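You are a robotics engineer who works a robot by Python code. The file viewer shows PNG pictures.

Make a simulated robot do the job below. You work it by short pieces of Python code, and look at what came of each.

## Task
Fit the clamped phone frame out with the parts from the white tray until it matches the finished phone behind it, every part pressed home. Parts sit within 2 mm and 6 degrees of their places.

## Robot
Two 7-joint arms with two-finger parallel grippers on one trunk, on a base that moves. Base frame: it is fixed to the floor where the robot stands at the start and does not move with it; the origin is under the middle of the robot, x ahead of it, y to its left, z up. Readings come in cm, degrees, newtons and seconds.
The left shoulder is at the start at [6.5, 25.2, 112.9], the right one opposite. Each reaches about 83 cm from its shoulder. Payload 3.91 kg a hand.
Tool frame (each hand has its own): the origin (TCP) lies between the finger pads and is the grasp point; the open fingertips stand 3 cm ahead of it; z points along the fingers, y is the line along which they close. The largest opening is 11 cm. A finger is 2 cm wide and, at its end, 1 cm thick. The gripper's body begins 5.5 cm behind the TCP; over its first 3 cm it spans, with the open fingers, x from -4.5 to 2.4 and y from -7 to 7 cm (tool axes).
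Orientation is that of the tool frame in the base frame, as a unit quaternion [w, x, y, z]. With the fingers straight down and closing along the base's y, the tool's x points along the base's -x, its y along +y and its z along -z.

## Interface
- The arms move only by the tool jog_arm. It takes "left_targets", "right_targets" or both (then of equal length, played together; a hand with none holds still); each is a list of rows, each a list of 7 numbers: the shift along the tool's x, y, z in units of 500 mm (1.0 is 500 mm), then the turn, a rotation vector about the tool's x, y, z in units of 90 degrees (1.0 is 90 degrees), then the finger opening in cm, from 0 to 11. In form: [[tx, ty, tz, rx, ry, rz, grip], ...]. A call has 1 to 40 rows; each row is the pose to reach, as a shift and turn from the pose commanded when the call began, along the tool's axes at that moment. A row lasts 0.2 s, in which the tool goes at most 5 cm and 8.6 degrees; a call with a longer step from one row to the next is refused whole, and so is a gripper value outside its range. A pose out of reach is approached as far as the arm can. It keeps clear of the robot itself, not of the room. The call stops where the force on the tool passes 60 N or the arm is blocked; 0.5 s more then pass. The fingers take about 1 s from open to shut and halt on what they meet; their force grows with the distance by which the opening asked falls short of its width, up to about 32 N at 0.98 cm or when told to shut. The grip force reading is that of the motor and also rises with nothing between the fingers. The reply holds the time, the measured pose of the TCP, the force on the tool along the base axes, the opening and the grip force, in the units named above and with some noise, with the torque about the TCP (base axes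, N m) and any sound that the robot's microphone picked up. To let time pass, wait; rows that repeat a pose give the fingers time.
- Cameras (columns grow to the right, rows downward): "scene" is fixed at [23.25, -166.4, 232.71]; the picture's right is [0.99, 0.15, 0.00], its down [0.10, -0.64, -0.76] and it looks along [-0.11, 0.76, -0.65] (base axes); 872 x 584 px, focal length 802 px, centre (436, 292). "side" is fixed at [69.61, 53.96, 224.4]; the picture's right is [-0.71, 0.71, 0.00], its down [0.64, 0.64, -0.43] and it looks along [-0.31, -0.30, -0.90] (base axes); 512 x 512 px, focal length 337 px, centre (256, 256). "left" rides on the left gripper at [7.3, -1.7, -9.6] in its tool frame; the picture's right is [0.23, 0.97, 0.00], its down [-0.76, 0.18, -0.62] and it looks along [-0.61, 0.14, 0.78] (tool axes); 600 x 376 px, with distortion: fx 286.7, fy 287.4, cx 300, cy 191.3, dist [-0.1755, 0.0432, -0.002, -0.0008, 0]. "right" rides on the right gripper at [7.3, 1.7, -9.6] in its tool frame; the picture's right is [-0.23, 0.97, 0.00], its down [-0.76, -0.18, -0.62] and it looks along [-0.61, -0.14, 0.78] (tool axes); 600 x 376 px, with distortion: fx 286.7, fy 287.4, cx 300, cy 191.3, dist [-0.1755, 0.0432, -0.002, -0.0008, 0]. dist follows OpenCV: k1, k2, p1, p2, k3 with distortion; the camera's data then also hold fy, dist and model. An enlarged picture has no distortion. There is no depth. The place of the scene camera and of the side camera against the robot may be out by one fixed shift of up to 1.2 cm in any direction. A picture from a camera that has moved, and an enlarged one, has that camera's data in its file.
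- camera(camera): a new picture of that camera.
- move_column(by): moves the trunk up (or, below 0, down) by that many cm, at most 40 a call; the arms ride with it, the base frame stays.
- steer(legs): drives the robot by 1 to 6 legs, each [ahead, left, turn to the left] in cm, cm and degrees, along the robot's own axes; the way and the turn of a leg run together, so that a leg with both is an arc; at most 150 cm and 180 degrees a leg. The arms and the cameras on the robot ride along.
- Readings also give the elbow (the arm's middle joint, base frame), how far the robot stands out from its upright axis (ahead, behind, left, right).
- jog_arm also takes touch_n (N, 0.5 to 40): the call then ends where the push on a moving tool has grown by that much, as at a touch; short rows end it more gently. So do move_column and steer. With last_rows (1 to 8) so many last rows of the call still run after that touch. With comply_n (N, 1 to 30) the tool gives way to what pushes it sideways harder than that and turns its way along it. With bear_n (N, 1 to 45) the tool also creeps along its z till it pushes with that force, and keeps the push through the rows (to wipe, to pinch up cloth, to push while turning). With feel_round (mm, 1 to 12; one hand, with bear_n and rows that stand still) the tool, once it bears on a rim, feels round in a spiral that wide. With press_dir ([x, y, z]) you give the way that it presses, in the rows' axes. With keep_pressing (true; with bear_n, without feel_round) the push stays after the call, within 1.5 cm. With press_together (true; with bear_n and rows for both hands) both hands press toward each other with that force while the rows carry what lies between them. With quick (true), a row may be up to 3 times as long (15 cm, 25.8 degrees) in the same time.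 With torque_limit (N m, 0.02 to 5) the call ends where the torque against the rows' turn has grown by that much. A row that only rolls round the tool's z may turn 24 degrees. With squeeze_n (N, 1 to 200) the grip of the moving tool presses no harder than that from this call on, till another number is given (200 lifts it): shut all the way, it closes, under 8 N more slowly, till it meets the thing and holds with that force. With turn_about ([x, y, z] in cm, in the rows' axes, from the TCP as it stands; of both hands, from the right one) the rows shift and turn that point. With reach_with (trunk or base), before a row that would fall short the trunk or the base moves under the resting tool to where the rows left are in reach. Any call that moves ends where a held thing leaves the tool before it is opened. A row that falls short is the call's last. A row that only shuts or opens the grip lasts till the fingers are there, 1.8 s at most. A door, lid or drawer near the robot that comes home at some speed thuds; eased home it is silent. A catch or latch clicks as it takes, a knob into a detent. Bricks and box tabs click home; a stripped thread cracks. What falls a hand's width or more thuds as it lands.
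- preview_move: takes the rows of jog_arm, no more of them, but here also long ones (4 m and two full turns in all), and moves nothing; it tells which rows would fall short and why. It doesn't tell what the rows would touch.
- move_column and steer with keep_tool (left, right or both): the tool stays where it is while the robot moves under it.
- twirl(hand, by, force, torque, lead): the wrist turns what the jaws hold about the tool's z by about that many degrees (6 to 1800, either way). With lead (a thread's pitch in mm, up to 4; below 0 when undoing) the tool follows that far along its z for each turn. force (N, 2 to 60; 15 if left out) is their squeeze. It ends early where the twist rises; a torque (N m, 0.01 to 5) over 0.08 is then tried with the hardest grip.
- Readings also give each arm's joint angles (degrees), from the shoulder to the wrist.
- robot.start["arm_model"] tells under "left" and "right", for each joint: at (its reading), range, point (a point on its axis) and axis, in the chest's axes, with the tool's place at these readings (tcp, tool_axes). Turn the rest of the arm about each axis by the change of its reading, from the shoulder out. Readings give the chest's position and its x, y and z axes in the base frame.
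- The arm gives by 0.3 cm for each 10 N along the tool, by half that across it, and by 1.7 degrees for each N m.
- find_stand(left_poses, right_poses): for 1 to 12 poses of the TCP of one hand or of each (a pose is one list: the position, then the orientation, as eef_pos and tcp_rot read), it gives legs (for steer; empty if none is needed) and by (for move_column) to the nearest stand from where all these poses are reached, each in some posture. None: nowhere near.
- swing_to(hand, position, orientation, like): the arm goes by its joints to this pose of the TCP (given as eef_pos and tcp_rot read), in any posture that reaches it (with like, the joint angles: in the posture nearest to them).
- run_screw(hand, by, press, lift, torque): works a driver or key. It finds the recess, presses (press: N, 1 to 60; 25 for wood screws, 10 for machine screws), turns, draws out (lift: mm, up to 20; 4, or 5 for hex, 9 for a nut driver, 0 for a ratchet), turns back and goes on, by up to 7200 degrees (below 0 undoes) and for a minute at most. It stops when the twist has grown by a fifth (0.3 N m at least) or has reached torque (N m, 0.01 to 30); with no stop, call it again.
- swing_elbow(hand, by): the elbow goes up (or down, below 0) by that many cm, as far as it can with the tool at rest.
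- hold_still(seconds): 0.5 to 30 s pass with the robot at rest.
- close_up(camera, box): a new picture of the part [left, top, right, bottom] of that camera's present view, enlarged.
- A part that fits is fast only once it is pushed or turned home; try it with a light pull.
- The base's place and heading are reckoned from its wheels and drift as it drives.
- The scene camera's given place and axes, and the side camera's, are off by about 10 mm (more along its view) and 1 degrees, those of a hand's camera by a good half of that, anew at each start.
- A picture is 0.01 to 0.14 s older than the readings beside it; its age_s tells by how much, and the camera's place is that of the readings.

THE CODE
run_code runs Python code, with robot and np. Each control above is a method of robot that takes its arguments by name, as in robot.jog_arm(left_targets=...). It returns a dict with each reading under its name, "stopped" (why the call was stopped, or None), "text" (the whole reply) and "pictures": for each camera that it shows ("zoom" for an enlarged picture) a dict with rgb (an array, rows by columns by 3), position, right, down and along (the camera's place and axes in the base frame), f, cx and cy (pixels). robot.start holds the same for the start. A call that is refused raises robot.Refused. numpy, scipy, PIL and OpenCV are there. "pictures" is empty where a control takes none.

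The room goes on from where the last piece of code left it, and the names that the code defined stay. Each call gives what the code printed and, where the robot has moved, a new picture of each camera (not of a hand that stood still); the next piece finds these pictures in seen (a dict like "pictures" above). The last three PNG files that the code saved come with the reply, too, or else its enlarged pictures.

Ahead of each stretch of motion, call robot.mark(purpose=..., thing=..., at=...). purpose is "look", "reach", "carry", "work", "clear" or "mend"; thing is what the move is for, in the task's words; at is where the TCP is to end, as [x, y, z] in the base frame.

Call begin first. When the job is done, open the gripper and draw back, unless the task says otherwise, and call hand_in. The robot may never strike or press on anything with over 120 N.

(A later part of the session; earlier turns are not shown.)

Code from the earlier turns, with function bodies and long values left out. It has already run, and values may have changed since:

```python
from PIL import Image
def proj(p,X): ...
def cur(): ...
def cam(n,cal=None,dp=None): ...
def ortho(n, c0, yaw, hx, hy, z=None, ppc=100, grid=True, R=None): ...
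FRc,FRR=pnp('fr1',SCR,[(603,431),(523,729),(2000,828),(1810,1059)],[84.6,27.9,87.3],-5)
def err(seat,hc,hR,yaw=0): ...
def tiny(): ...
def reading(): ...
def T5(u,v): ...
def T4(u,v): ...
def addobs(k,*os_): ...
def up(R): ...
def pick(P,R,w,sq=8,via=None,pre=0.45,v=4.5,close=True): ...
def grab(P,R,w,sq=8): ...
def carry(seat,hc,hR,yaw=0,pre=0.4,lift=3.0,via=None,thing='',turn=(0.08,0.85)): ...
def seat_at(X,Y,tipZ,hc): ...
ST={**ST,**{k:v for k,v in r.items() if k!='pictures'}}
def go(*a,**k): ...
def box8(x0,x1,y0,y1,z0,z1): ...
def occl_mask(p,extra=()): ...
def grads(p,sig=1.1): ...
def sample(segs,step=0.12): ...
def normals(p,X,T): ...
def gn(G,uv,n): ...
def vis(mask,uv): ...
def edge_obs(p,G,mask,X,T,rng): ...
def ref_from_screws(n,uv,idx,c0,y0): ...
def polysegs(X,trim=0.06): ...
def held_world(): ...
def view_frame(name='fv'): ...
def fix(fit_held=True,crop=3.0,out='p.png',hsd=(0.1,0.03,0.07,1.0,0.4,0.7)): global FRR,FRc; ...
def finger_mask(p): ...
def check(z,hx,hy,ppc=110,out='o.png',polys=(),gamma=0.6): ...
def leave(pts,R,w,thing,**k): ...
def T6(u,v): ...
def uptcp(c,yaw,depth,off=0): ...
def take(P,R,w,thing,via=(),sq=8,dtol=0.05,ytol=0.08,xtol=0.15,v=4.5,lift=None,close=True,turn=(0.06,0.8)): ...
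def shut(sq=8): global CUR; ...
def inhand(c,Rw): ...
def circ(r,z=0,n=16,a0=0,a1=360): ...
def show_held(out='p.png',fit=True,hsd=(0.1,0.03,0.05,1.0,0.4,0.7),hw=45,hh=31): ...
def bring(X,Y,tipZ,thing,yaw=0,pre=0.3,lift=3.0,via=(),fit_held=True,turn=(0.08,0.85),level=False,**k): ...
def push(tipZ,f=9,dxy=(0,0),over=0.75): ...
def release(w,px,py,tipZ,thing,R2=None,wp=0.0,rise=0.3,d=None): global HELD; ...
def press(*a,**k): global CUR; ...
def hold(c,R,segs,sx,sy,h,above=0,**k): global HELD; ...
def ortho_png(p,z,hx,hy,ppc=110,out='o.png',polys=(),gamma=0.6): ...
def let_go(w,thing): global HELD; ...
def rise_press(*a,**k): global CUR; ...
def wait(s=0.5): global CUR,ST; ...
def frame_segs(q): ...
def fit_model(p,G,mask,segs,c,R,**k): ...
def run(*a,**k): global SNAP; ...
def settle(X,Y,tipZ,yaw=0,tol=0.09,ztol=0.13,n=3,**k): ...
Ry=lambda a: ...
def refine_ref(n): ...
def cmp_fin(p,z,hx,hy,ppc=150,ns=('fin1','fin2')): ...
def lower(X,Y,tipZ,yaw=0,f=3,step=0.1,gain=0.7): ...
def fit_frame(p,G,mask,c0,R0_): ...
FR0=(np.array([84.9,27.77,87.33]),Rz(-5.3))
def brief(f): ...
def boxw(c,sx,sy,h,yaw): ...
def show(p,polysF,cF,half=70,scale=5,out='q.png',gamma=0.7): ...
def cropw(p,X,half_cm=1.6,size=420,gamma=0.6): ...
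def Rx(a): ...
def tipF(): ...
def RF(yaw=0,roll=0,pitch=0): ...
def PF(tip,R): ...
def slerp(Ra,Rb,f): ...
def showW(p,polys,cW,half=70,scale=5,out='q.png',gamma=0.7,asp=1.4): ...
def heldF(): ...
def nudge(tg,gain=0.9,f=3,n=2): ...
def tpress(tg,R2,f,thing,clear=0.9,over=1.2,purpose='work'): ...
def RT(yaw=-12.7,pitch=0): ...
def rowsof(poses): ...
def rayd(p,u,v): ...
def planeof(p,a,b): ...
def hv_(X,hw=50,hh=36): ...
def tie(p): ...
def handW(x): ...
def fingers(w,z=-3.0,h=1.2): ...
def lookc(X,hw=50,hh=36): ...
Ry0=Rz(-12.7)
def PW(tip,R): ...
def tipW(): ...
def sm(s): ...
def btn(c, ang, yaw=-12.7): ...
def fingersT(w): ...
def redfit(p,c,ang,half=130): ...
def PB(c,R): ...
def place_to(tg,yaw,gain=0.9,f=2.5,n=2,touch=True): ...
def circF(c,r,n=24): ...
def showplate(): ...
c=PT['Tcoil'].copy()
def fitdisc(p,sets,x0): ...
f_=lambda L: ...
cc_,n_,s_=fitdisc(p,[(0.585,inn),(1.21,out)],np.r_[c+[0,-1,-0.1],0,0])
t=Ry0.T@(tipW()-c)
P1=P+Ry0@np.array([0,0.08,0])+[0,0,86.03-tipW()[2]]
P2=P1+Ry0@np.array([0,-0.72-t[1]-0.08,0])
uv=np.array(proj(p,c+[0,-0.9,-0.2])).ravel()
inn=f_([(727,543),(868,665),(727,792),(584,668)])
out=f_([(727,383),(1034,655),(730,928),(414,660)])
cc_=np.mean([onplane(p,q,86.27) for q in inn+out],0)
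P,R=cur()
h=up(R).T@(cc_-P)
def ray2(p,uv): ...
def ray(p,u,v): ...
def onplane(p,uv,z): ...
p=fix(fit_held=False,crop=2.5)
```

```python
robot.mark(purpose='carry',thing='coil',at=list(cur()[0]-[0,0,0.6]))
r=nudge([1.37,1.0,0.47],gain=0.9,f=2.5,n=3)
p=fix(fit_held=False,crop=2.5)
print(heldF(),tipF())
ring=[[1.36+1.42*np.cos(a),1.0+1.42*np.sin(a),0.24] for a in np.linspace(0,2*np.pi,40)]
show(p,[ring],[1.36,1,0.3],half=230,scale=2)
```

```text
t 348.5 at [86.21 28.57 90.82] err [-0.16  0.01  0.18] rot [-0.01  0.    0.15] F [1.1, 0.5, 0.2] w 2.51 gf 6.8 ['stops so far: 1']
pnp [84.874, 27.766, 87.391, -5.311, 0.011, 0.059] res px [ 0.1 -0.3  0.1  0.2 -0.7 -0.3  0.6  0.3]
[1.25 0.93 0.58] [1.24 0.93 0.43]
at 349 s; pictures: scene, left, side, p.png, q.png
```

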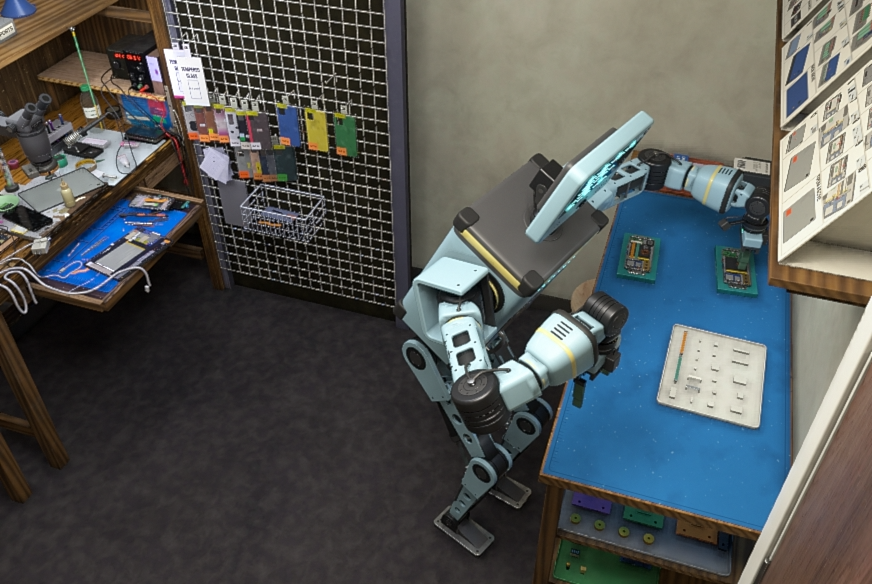

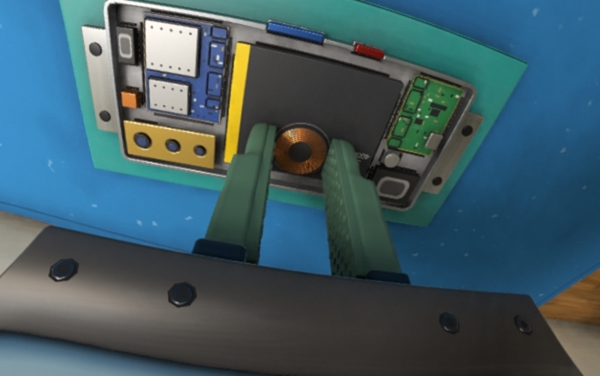

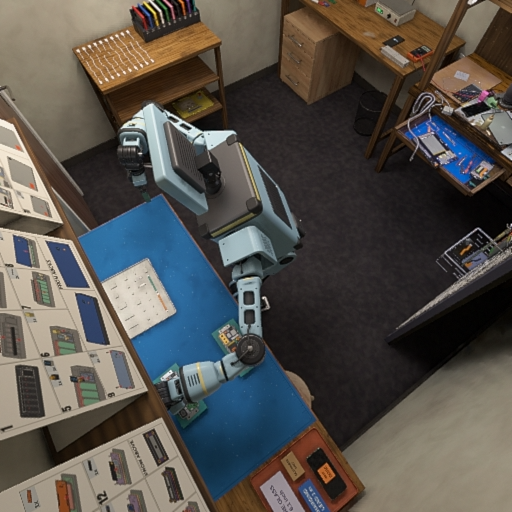

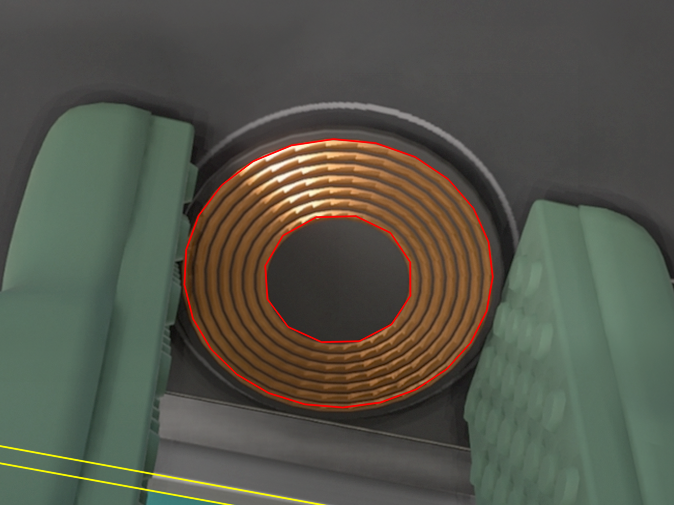

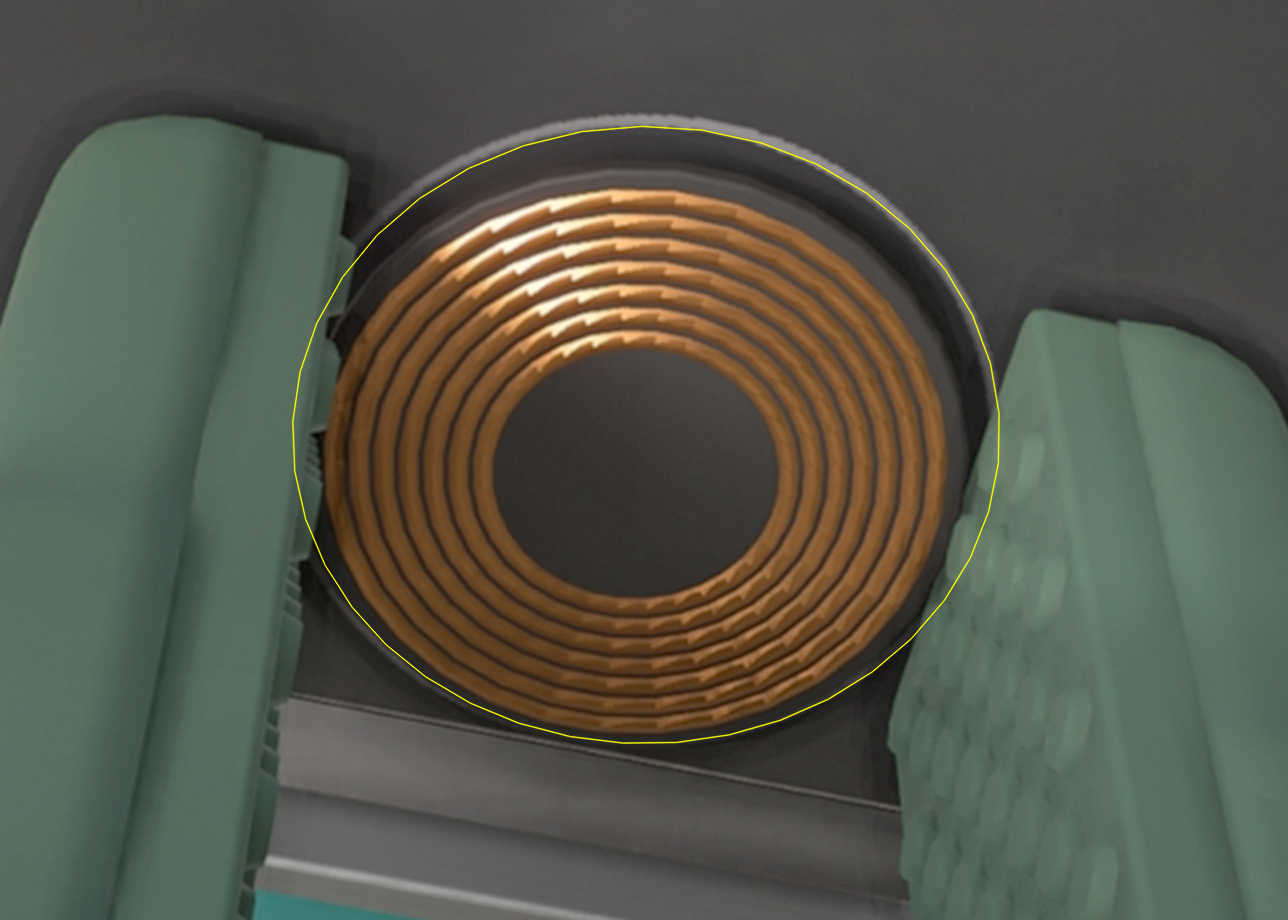

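```python
robot.mark(purpose='carry',thing='coil',at=list(cur()[0]-[0,0,0.08]))
r=nudge([1.35,1.0,0.51],gain=0.9,f=2.5,n=2)
p=fix(fit_held=False,crop=2.5)
print(heldF(),tipF())
```

```text
t 349.1 at [86.31 28.56 90.64] err [ 0.01 -0.06 -0.1 ] rot [-0.15  0.   -0.07] F [0.5, 0.1, 1.9] w 2.49 gf 5.9 ['stops so far: 1']
pnp [84.893, 27.715, 87.332, -5.269, -0.032, 0.074] res px [ 0.1 -0.  -0.1 -0.1 -0.6 -0.5  0.6  0.7]
[1.33 0.97 0.47] [1.33 0.97 0.31]
at 349 s; pictures: scene, side, p.png
```

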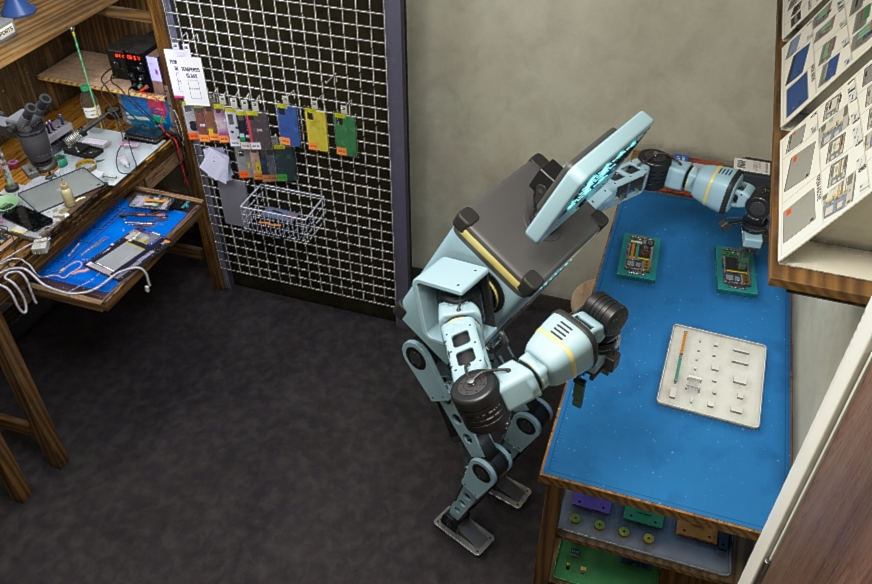

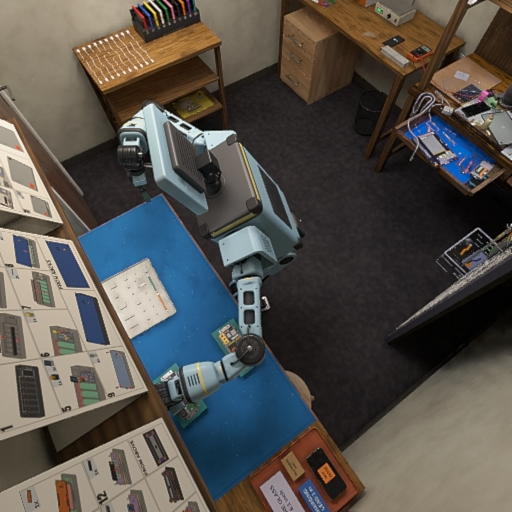

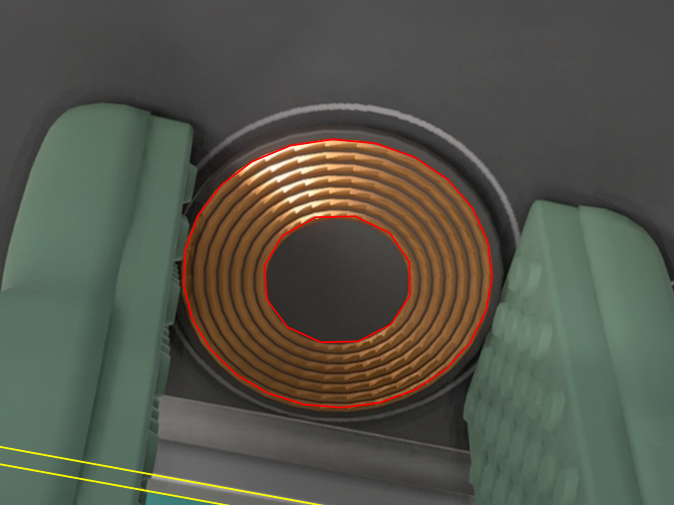

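```python
let_go(3.3,'coil')
p=fix(crop=2.5)
im=cmp_fin(p,0.35,(-0.5,3.2),(-1,3),ppc=120);Image.fromarray(im).save('a.png')
```

```text
t 349.7 at [86.25 28.68 90.65] err [-0.06  0.12  0.01] rot [ 0.03 -0.09 -0.02] F [0.5, 0.9, 2.6] w 3.28 gf 0.1 ['stops so far: 1']
pnp [84.865, 27.723, 87.339, -5.349, 0.021, 0.041] res px [-0.1 -0.5  0.3  0.6 -0.4 -0.3  0.2  0.4]
at 350 s; pictures: scene, left, side, p.png, a.png
```

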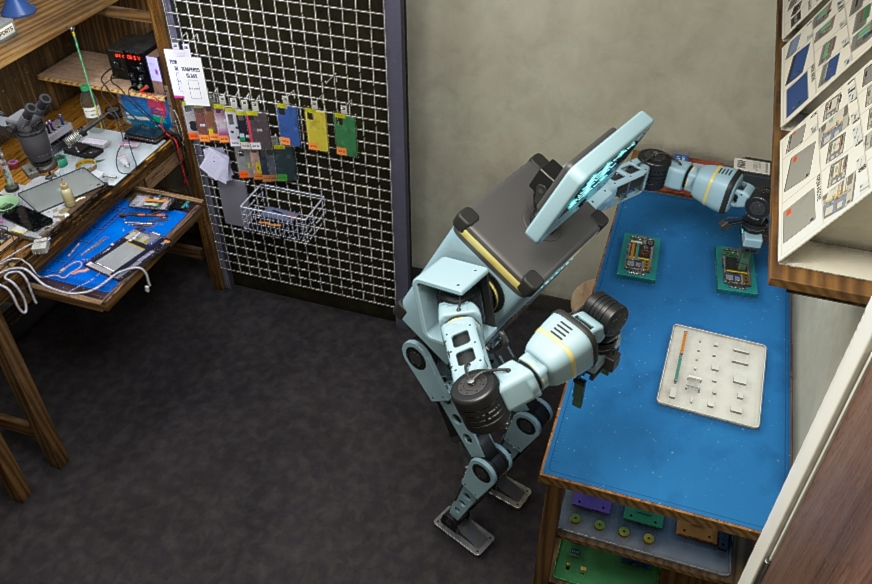

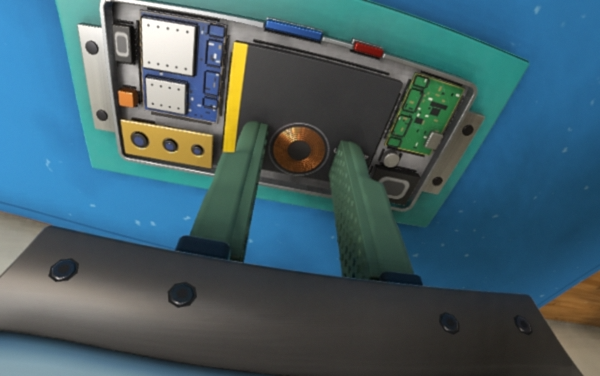

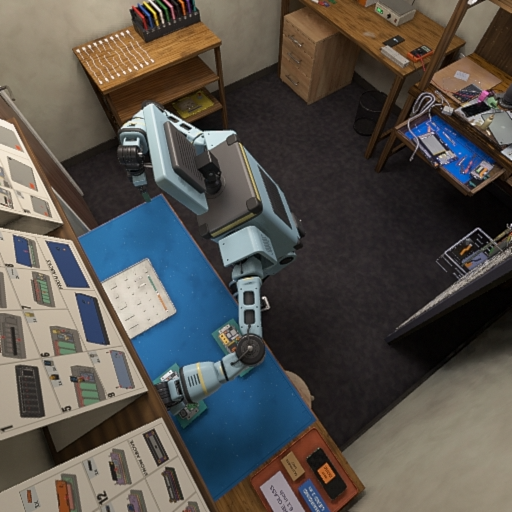

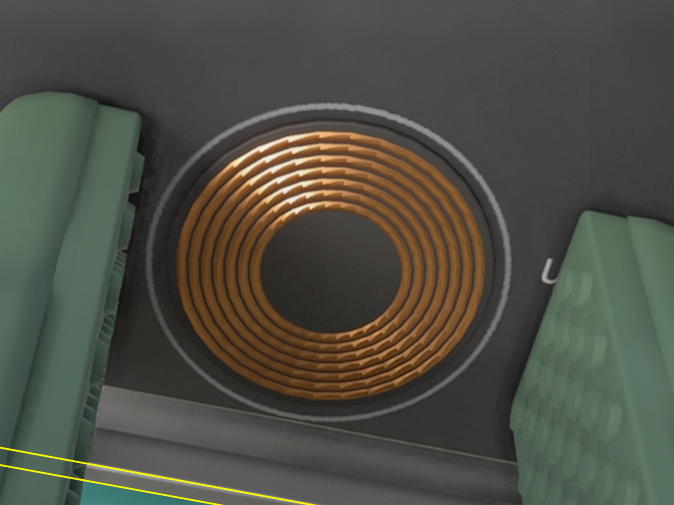

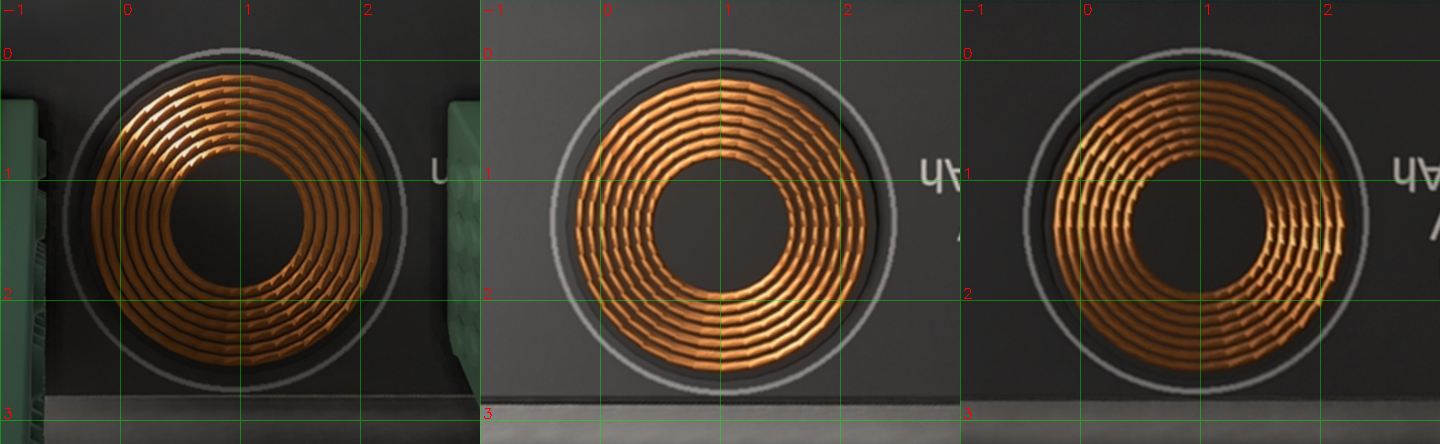

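```python
P,R=cur();CUR=(P-[0,0,0.07],R)
ok=rise_press(1.35,1.0,0.38,'coil',f=10,clear=0.8)
print(ok,tipF(),ST['left_wrist_force'])
```

```text
t 352.7 at [86.42 28.55 90.63] err [ 0.11 -0.03  0.85] rot [-0.2  -0.22  0.04] F [0.1, -1.7, 3.0] w 0.01 gf 24.9 ['stops so far: 1', 'stopped in row 10 (left hand): the force on the tool changed']
  tip at [1.48 0.97 0.29] no snap
False [1.48 0.97 0.21] [0.1, -1.7, 3.0]
at 353 s; pictures: scene, left, side
```

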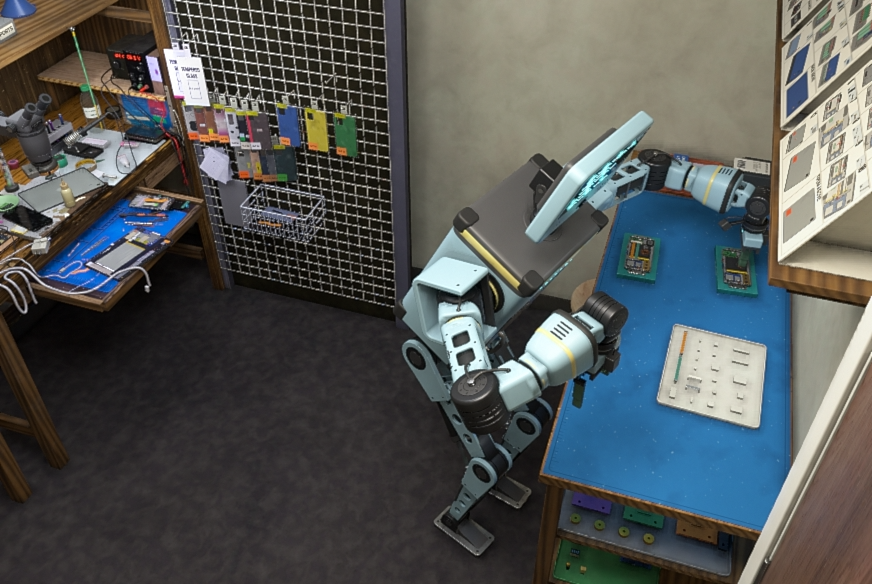

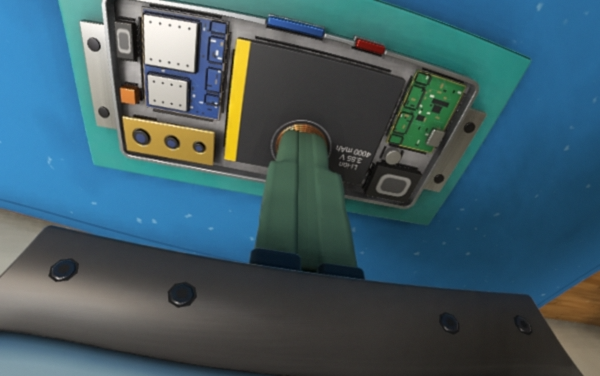

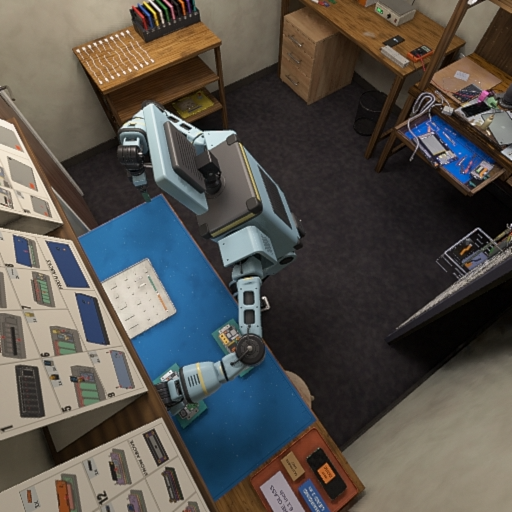

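```python
CUR=reading()
p=fix(crop=2.5);print(tipF())
im=cmp_fin(p,0.245,(-3.5,3.5),(-3.2,5.2),ppc=75);Image.fromarray(im).save('a.png')
```

```text
pnp [84.896, 27.709, 87.239, -5.257, -0.019, 0.044] res px [ 0.   0.  -0.2 -0.1 -0.3 -0.1  0.6  0.4]
[1.45 0.98 0.39]
at 353 s; pictures: p.png, a.png
```

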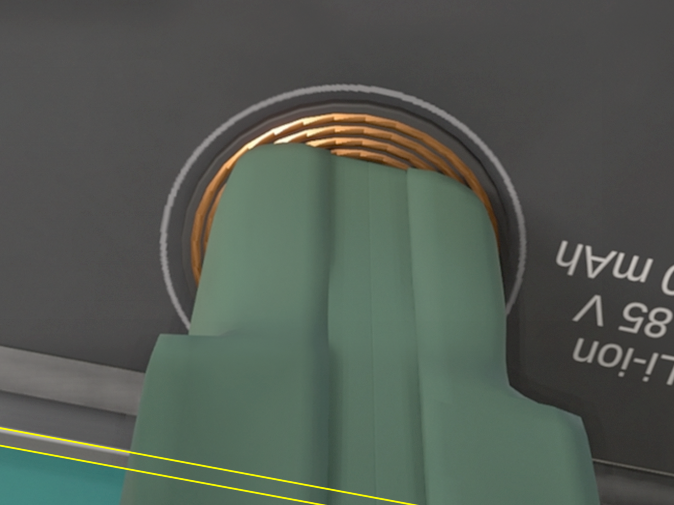

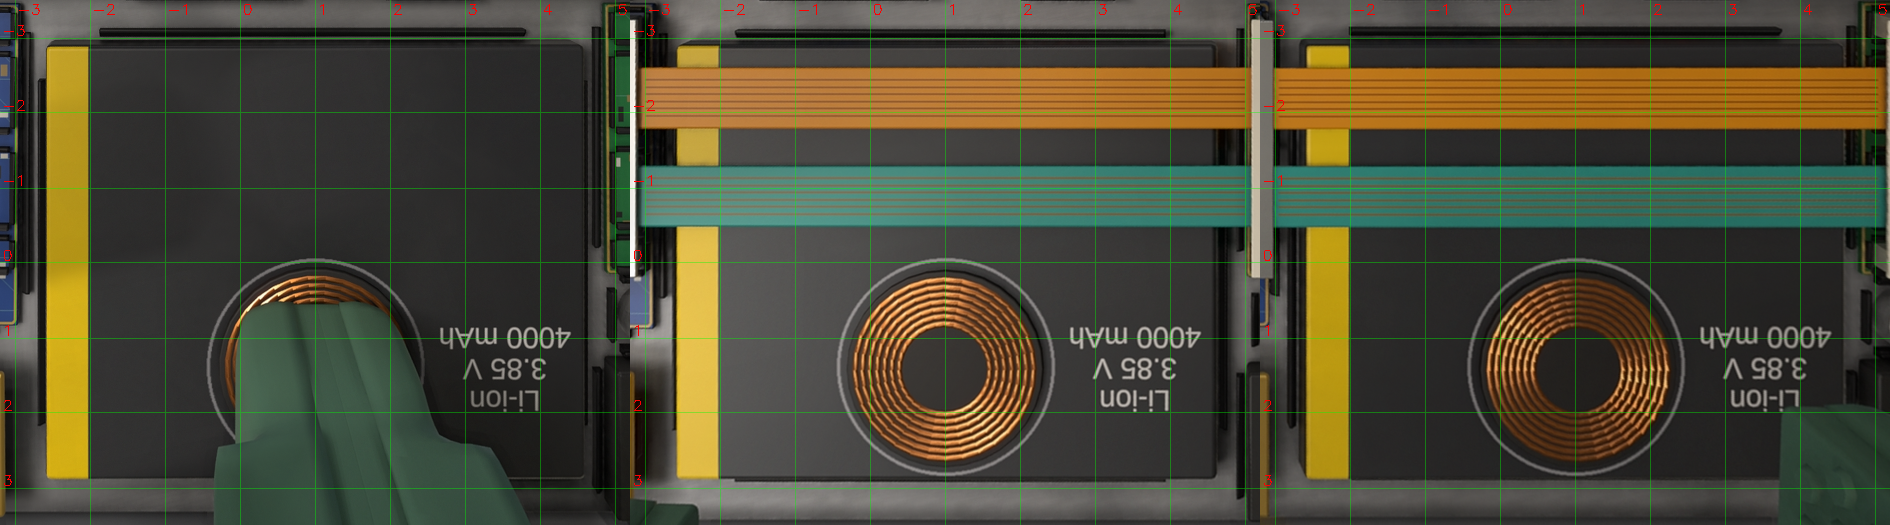

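```python
P,R=cur();robot.mark(purpose='work',thing='coil',at=list(P))
r=run([(P,R,0.0)]*15,bear_n=18)
print(r['text'])
```

```text
t 355.8 at [86.4  28.58 90.66] err [-0.02  0.02  0.03] rot [ 0.24 -0.03  0.07] F [-0.5, -0.1, 16.5] w 0.01 gf 24.6 ['stops so far: 1']
t: 355.8
left_eef_pos: [86.46, 28.52, 90.66]
left_tcp_rot: [0.002, 0.047, 0.999, 0.002]
left_wrist_force: [-0.5, -0.1, 16.5]
left_mean force: [0.15, -0.61, 16.49]
left_moment: [0.0, 0.05, -0.06]
left_width: 0.01
left_grip_force: 24.6
left_joint angles: [91.4, 83.3, -66.4, 78.6, 87.5, -87.2, 19.4]
left_elbow: [57.3, 38.87, 111.35]
right_eef_pos: [40.17, -42.71, 107.45]
right_tcp_rot: [0.002, 0.259, 0.966, 0.001]
right_wrist_force: [-1.2, -0.3, 0.1]
right_mean force: [-0.12, 0.05, -0.08]
right_moment: [-0.01, 0.02, 0.01]
right_width: 11.01
right_grip_force: 0.1
right_joint angles: [129.2, 51.3, -77.5, 124.3, -71.2, 103.4, -103.9]
right_elbow: [17.15, -61.85, 118.3]
left joints allow a turn about the tool's z of: [190.0, -150.0]
trunk travel left (down, up): [-39.4, 12.0]
robot x, y, heading: [16.75, -4.86, -29.9]
stands out: [48.0, 29.4, 69.7, 56.4]
chest position: [21.13, -7.39, 113.93]
chest axes: [[0.7698, -0.4435, -0.4591], [0.4998, 0.8662, 0.0013], [0.3971, -0.2304, 0.8884]]
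stops so far: 1
at 356 s; pictures: scene, side
```

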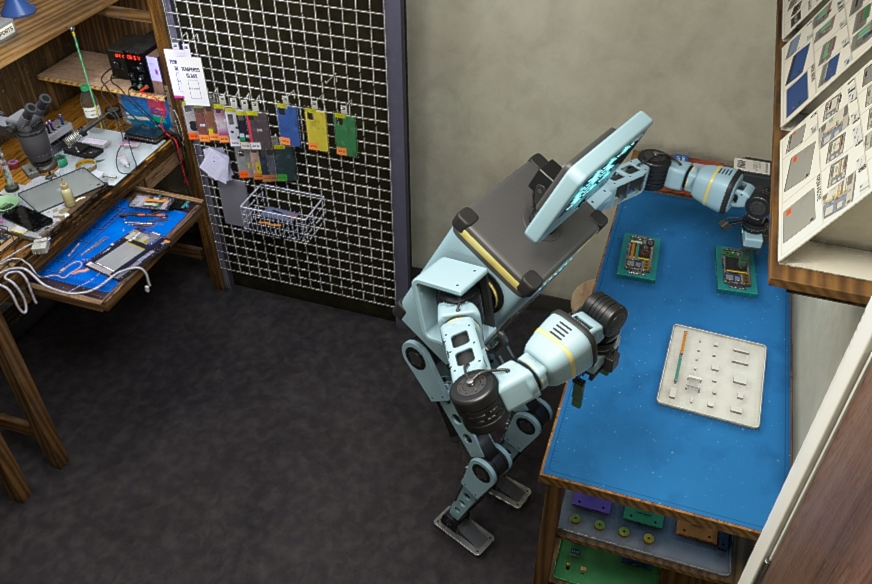

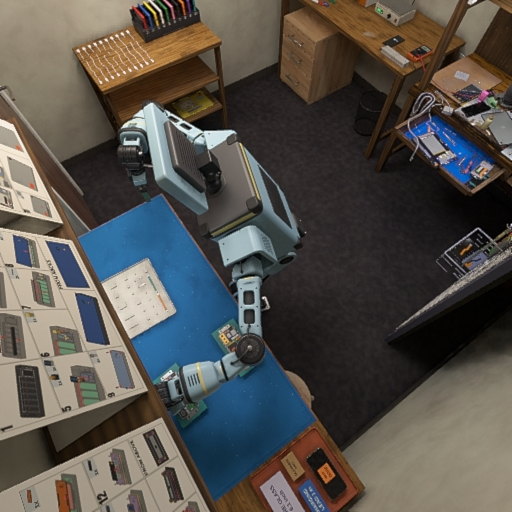

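```python
CUR=reading();p0_=fix(crop=2.5);t0=tipF();F0=(FRc.copy(),FRR.copy())
P,R=cur();CUR=(P-[0,0,0.50],R);robot.mark(purpose='work',thing='coil',at=list(P))
Pl=P-[0,0,0.14];dx=FRR@np.array([0,0.16,0])
r=run([(P-[0,0,0.3],R,0.0),(Pl,R,0.0),(Pl+dx/2,R,0.0),(Pl+dx,R,0.0)])
p=fix(crop=2.5);print(t0,tipF())
a=ortho(p0_,F0[0],0,(-0.5,1.8),(-0.8,2.8),z=0.3,R=F0[1],ppc=220);b=ortho(p,FRc,0,(-0.5,1.8),(-0.8,2.8),z=0.3,R=FRR,ppc=220)
Image.fromarray(np.vstack([a,b])).save('a.png')
```

```text
pnp [84.882, 27.735, 87.306, -5.323, 0.029, 0.064] res px [ 0.1 -0.3 -0.2  0.4 -0.6 -0.1  0.7  0.2]
t 356.9 at [86.39 28.58 90.68] err [-0.03 -0.15  0.16] rot [-0.01  0.02 -0.1 ] F [2.5, -1.4, 10.2] w 0.01 gf 25.1 ['stops so far: 1']
pnp [84.883, 27.737, 87.307, -5.335, 0.011, 0.071] res px [ 0.2 -0.3 -0.2  0.3 -0.4 -0.3  0.5  0.4]
[1.45 0.99 0.36] [1.43 0.99 0.38]
at 357 s; pictures: scene, side, p.png, a.png
```

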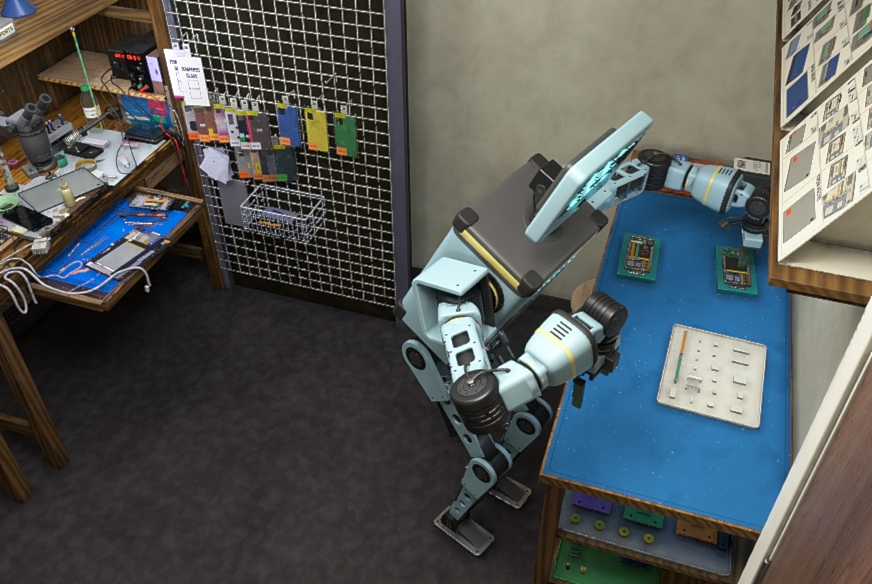

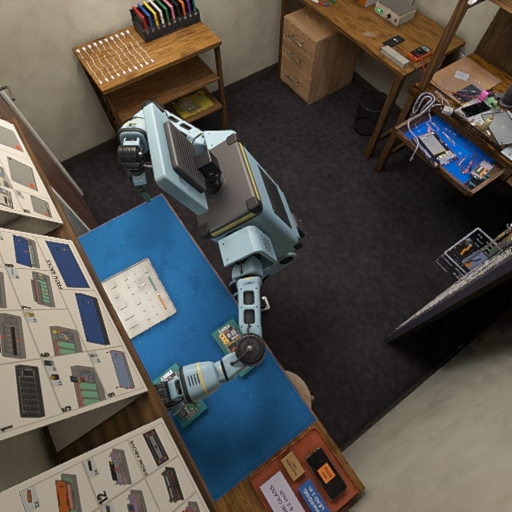

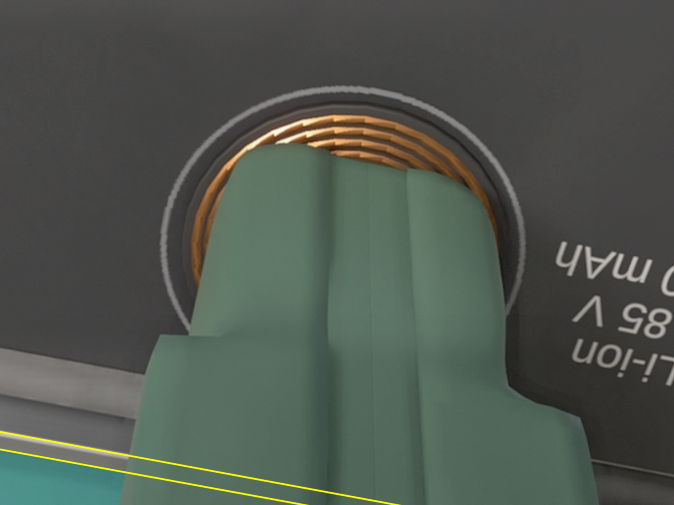

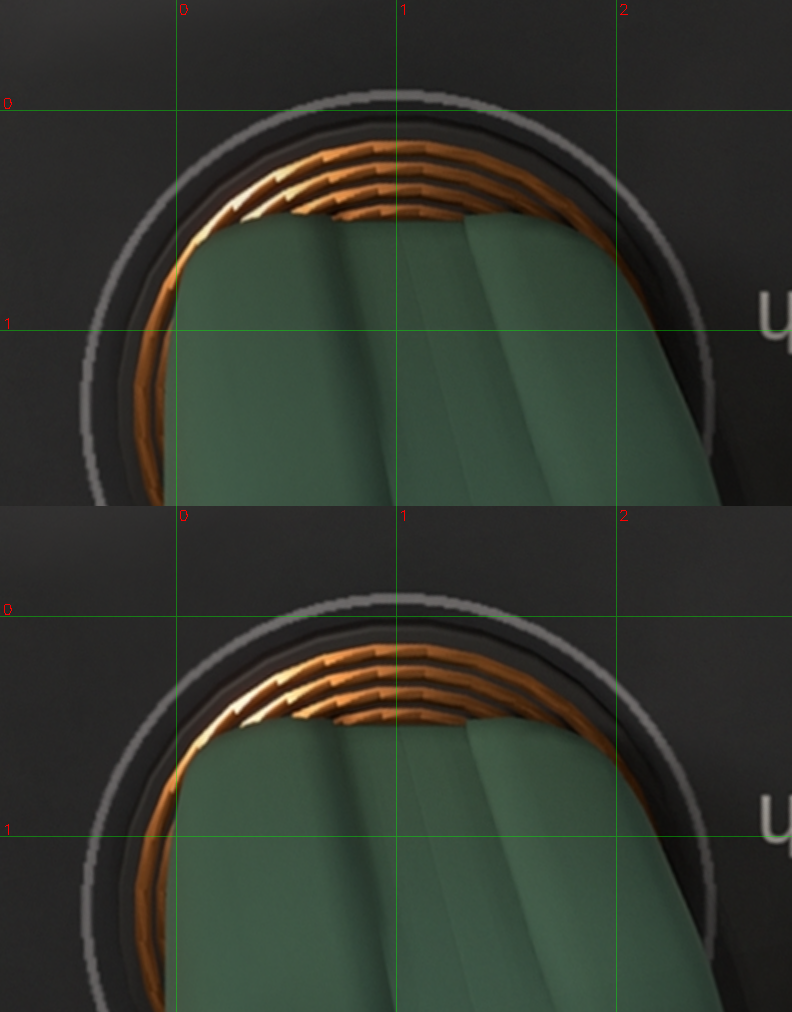

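```python
P,R=reading();CUR=(P-[0,0,0.55]+FRR@np.array([0,0.15,0]),R);robot.mark(purpose='work',thing='coil',at=list(P))
Pc=P+FRR@np.array([-0.08,0,0])
r=run([(P+[0,0,0.0],R,0.0),(Pc+[0,0,0.35],R,0.0),(Pc+[0,0,0.35],R,3.2)],squeeze_n=200)
P1,_=cur()
r=run([(np.r_[Pc[:2],P1[2]-dz],R,3.2) for dz in (0.15,0.27,0.37,0.47,0.57,0.67)],touch_n=2.0)
p=fix(crop=2.5);print(tipF())
```

```text
t 358.0 at [86.28 28.73 91.14] err [-0.03  0.13  0.11] rot [ 0.02  0.27 -0.03] F [0.2, -1.2, -0.4] w 3.24 gf 0.1 ['stops so far: 1']
t 359.7 at [86.34 28.57 90.61] err [ 0.03 -0.02  0.14] rot [ 0.05  0.29 -0.01] F [0.6, -0.4, -0.6] w 3.24 gf 0.1 ['stops so far: 1', 'stopped in row 6 (left hand): the force on the tool changed ']
pnp [84.835, 27.815, 87.296, -5.325, -0.013, 0.081] res px [ 0.1 -0.3  0.   0.3 -0.5 -0.6  0.5  0.8]
[1.42 0.9  0.31]
at 360 s; pictures: scene, left, side, p.png
```

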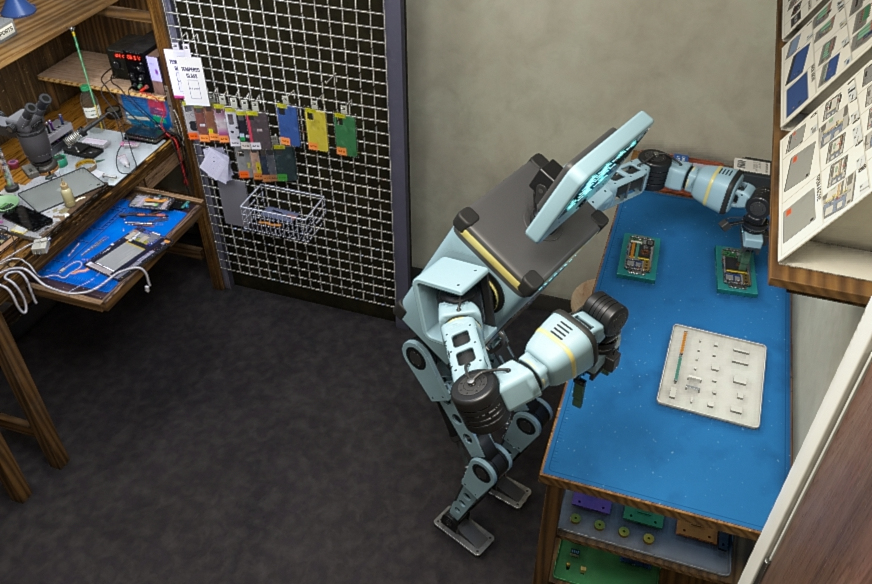

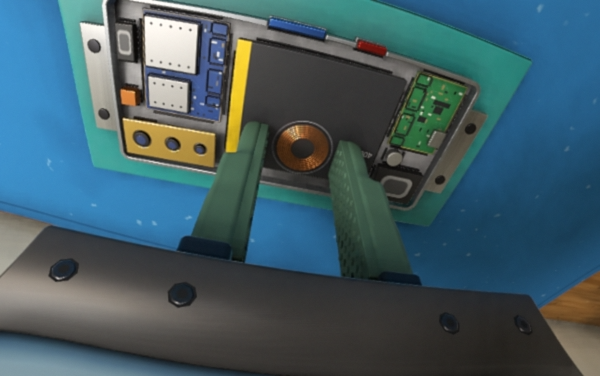

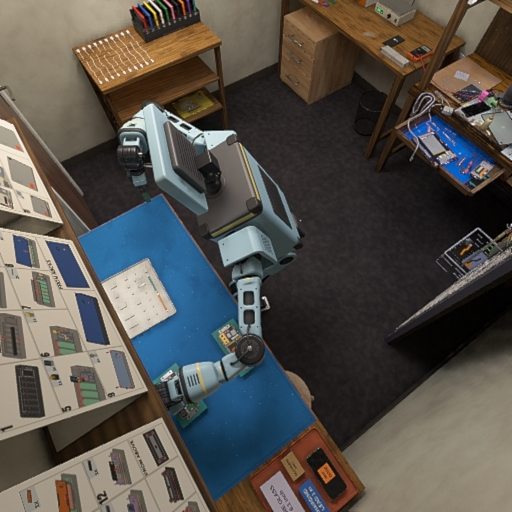

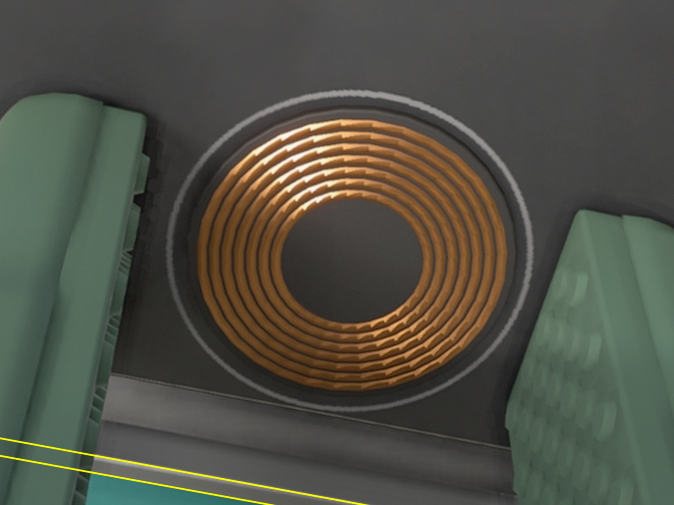

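```python
pa=p;Fa=(FRc.copy(),FRR.copy())
shut(4)
p=fix(crop=2.5);print(tipF())
a=ortho(pa,Fa[0],0,(-0.3,3),(-0.8,2.8),z=0.3,R=Fa[1],ppc=180);b=ortho(p,FRc,0,(-0.3,3),(-0.8,2.8),z=0.3,R=FRR,ppc=180)
Image.fromarray(np.hstack([a,b])).save('a.png')
```

```text
t 361.4 at [86.37 28.52 90.8 ] err [ 0.03 -0.05  0.19] rot [ 0.09 -0.45  0.16] F [-0.5, -0.2, 0.7] w 1.4 gf 0.0 ['stops so far: 1', 'stopped in row 1 (left hand): the held thing left the tool; ']
pnp [84.873, 27.811, 87.396, -5.299, 0.005, 0.097] res px [ 0.6  0.1 -0.7 -0.1 -0.7 -0.3  0.7  0.3]
[1.44 0.86 0.4 ]
at 362 s; pictures: scene, left, side, p.png, a.png
```

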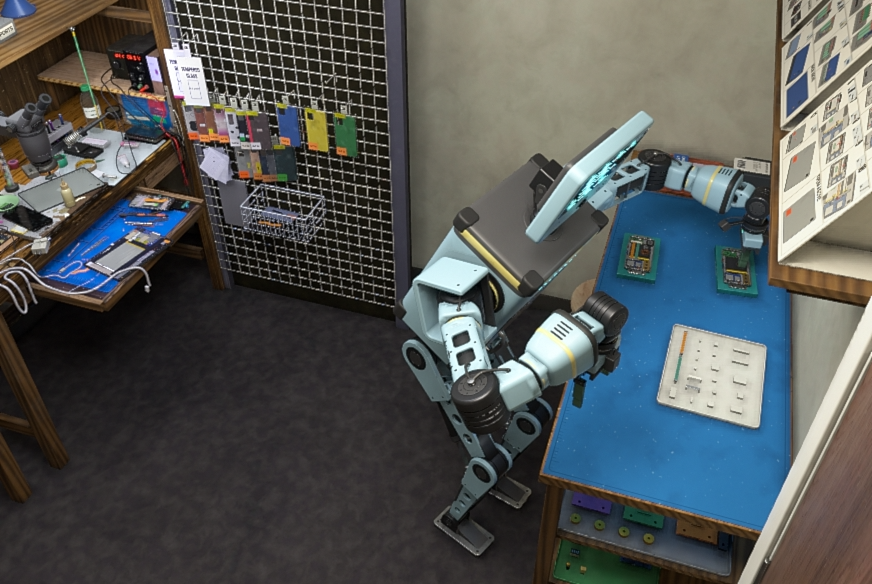

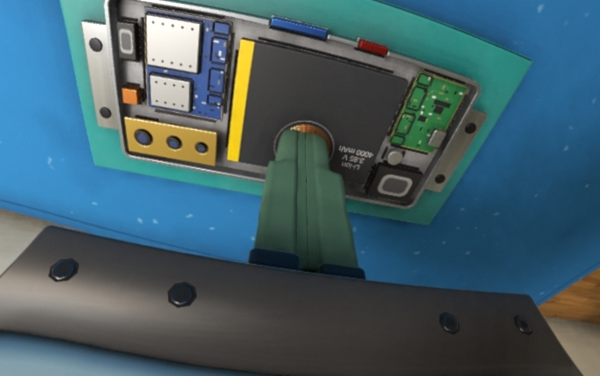

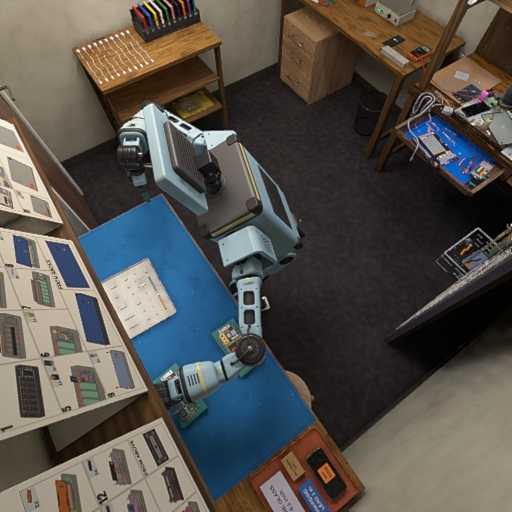

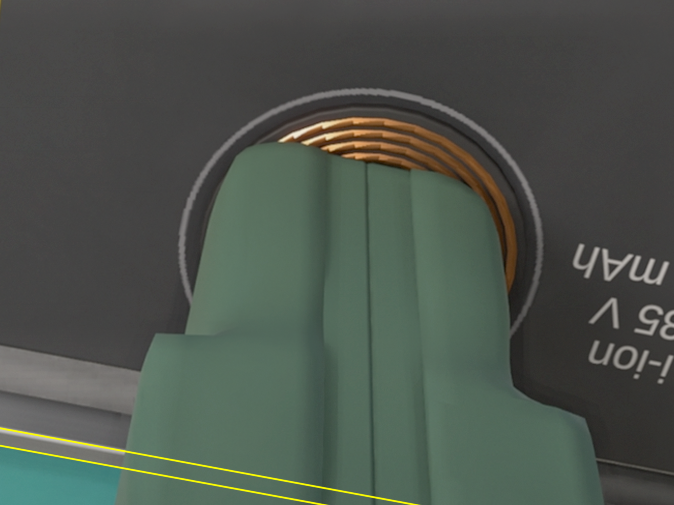

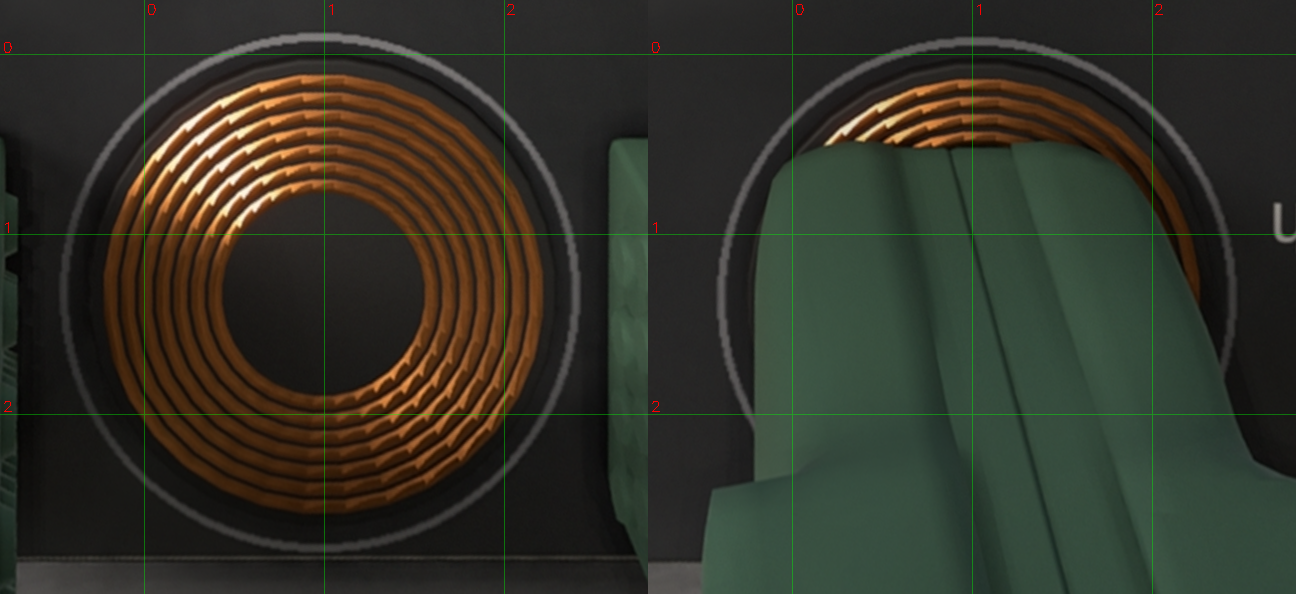

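```python
CUR=reading();P,R=cur();R2=RF(0);t0=tipF()
tg=np.array([-0.8,1.0,0.45]);robot.mark(purpose='work',thing='battery',at=list(PF([-0.8,1,0.17],R2)))
poses=[(PF(t0+[0,0,0.45],R),R,0.0),(PF([0.8,0.95,0.95],R2),R2,7.7),(PF([-0.2,1.0,0.9],R2),R2,7.7),(PF([-0.8,1.0,0.8],R2),R2,7.7),(PF([-0.8,1.0,0.62],R2),R2,7.7),(PF(tg,R2),R2,7.7)]
r=run(poses,squeeze_n=200)
p=fix(crop=5);t=tipF();print(t)
Image.fromarray(ortho(p,FRc,0,(-3.7,3.7),(-5,7),z=0.245,R=FRR,ppc=100)).save('a.png')
```

```text
t 363.5 at [84.24 28.84 90.67] err [ 0.07 -0.04 -0.17] rot [ 0.29 -0.12 -0.1 ] F [0.1, -0.5, 0.7] w 7.68 gf 0.1 ['stops so far: 1']
pnp [84.933, 27.8, 87.324, -5.315, 0.032, 0.022] res px [ 0.  -0.4  0.   0.5 -0.1 -0. ]
[-0.78  0.99  0.35]
at 364 s; pictures: scene, left, side, p.png, a.png
```

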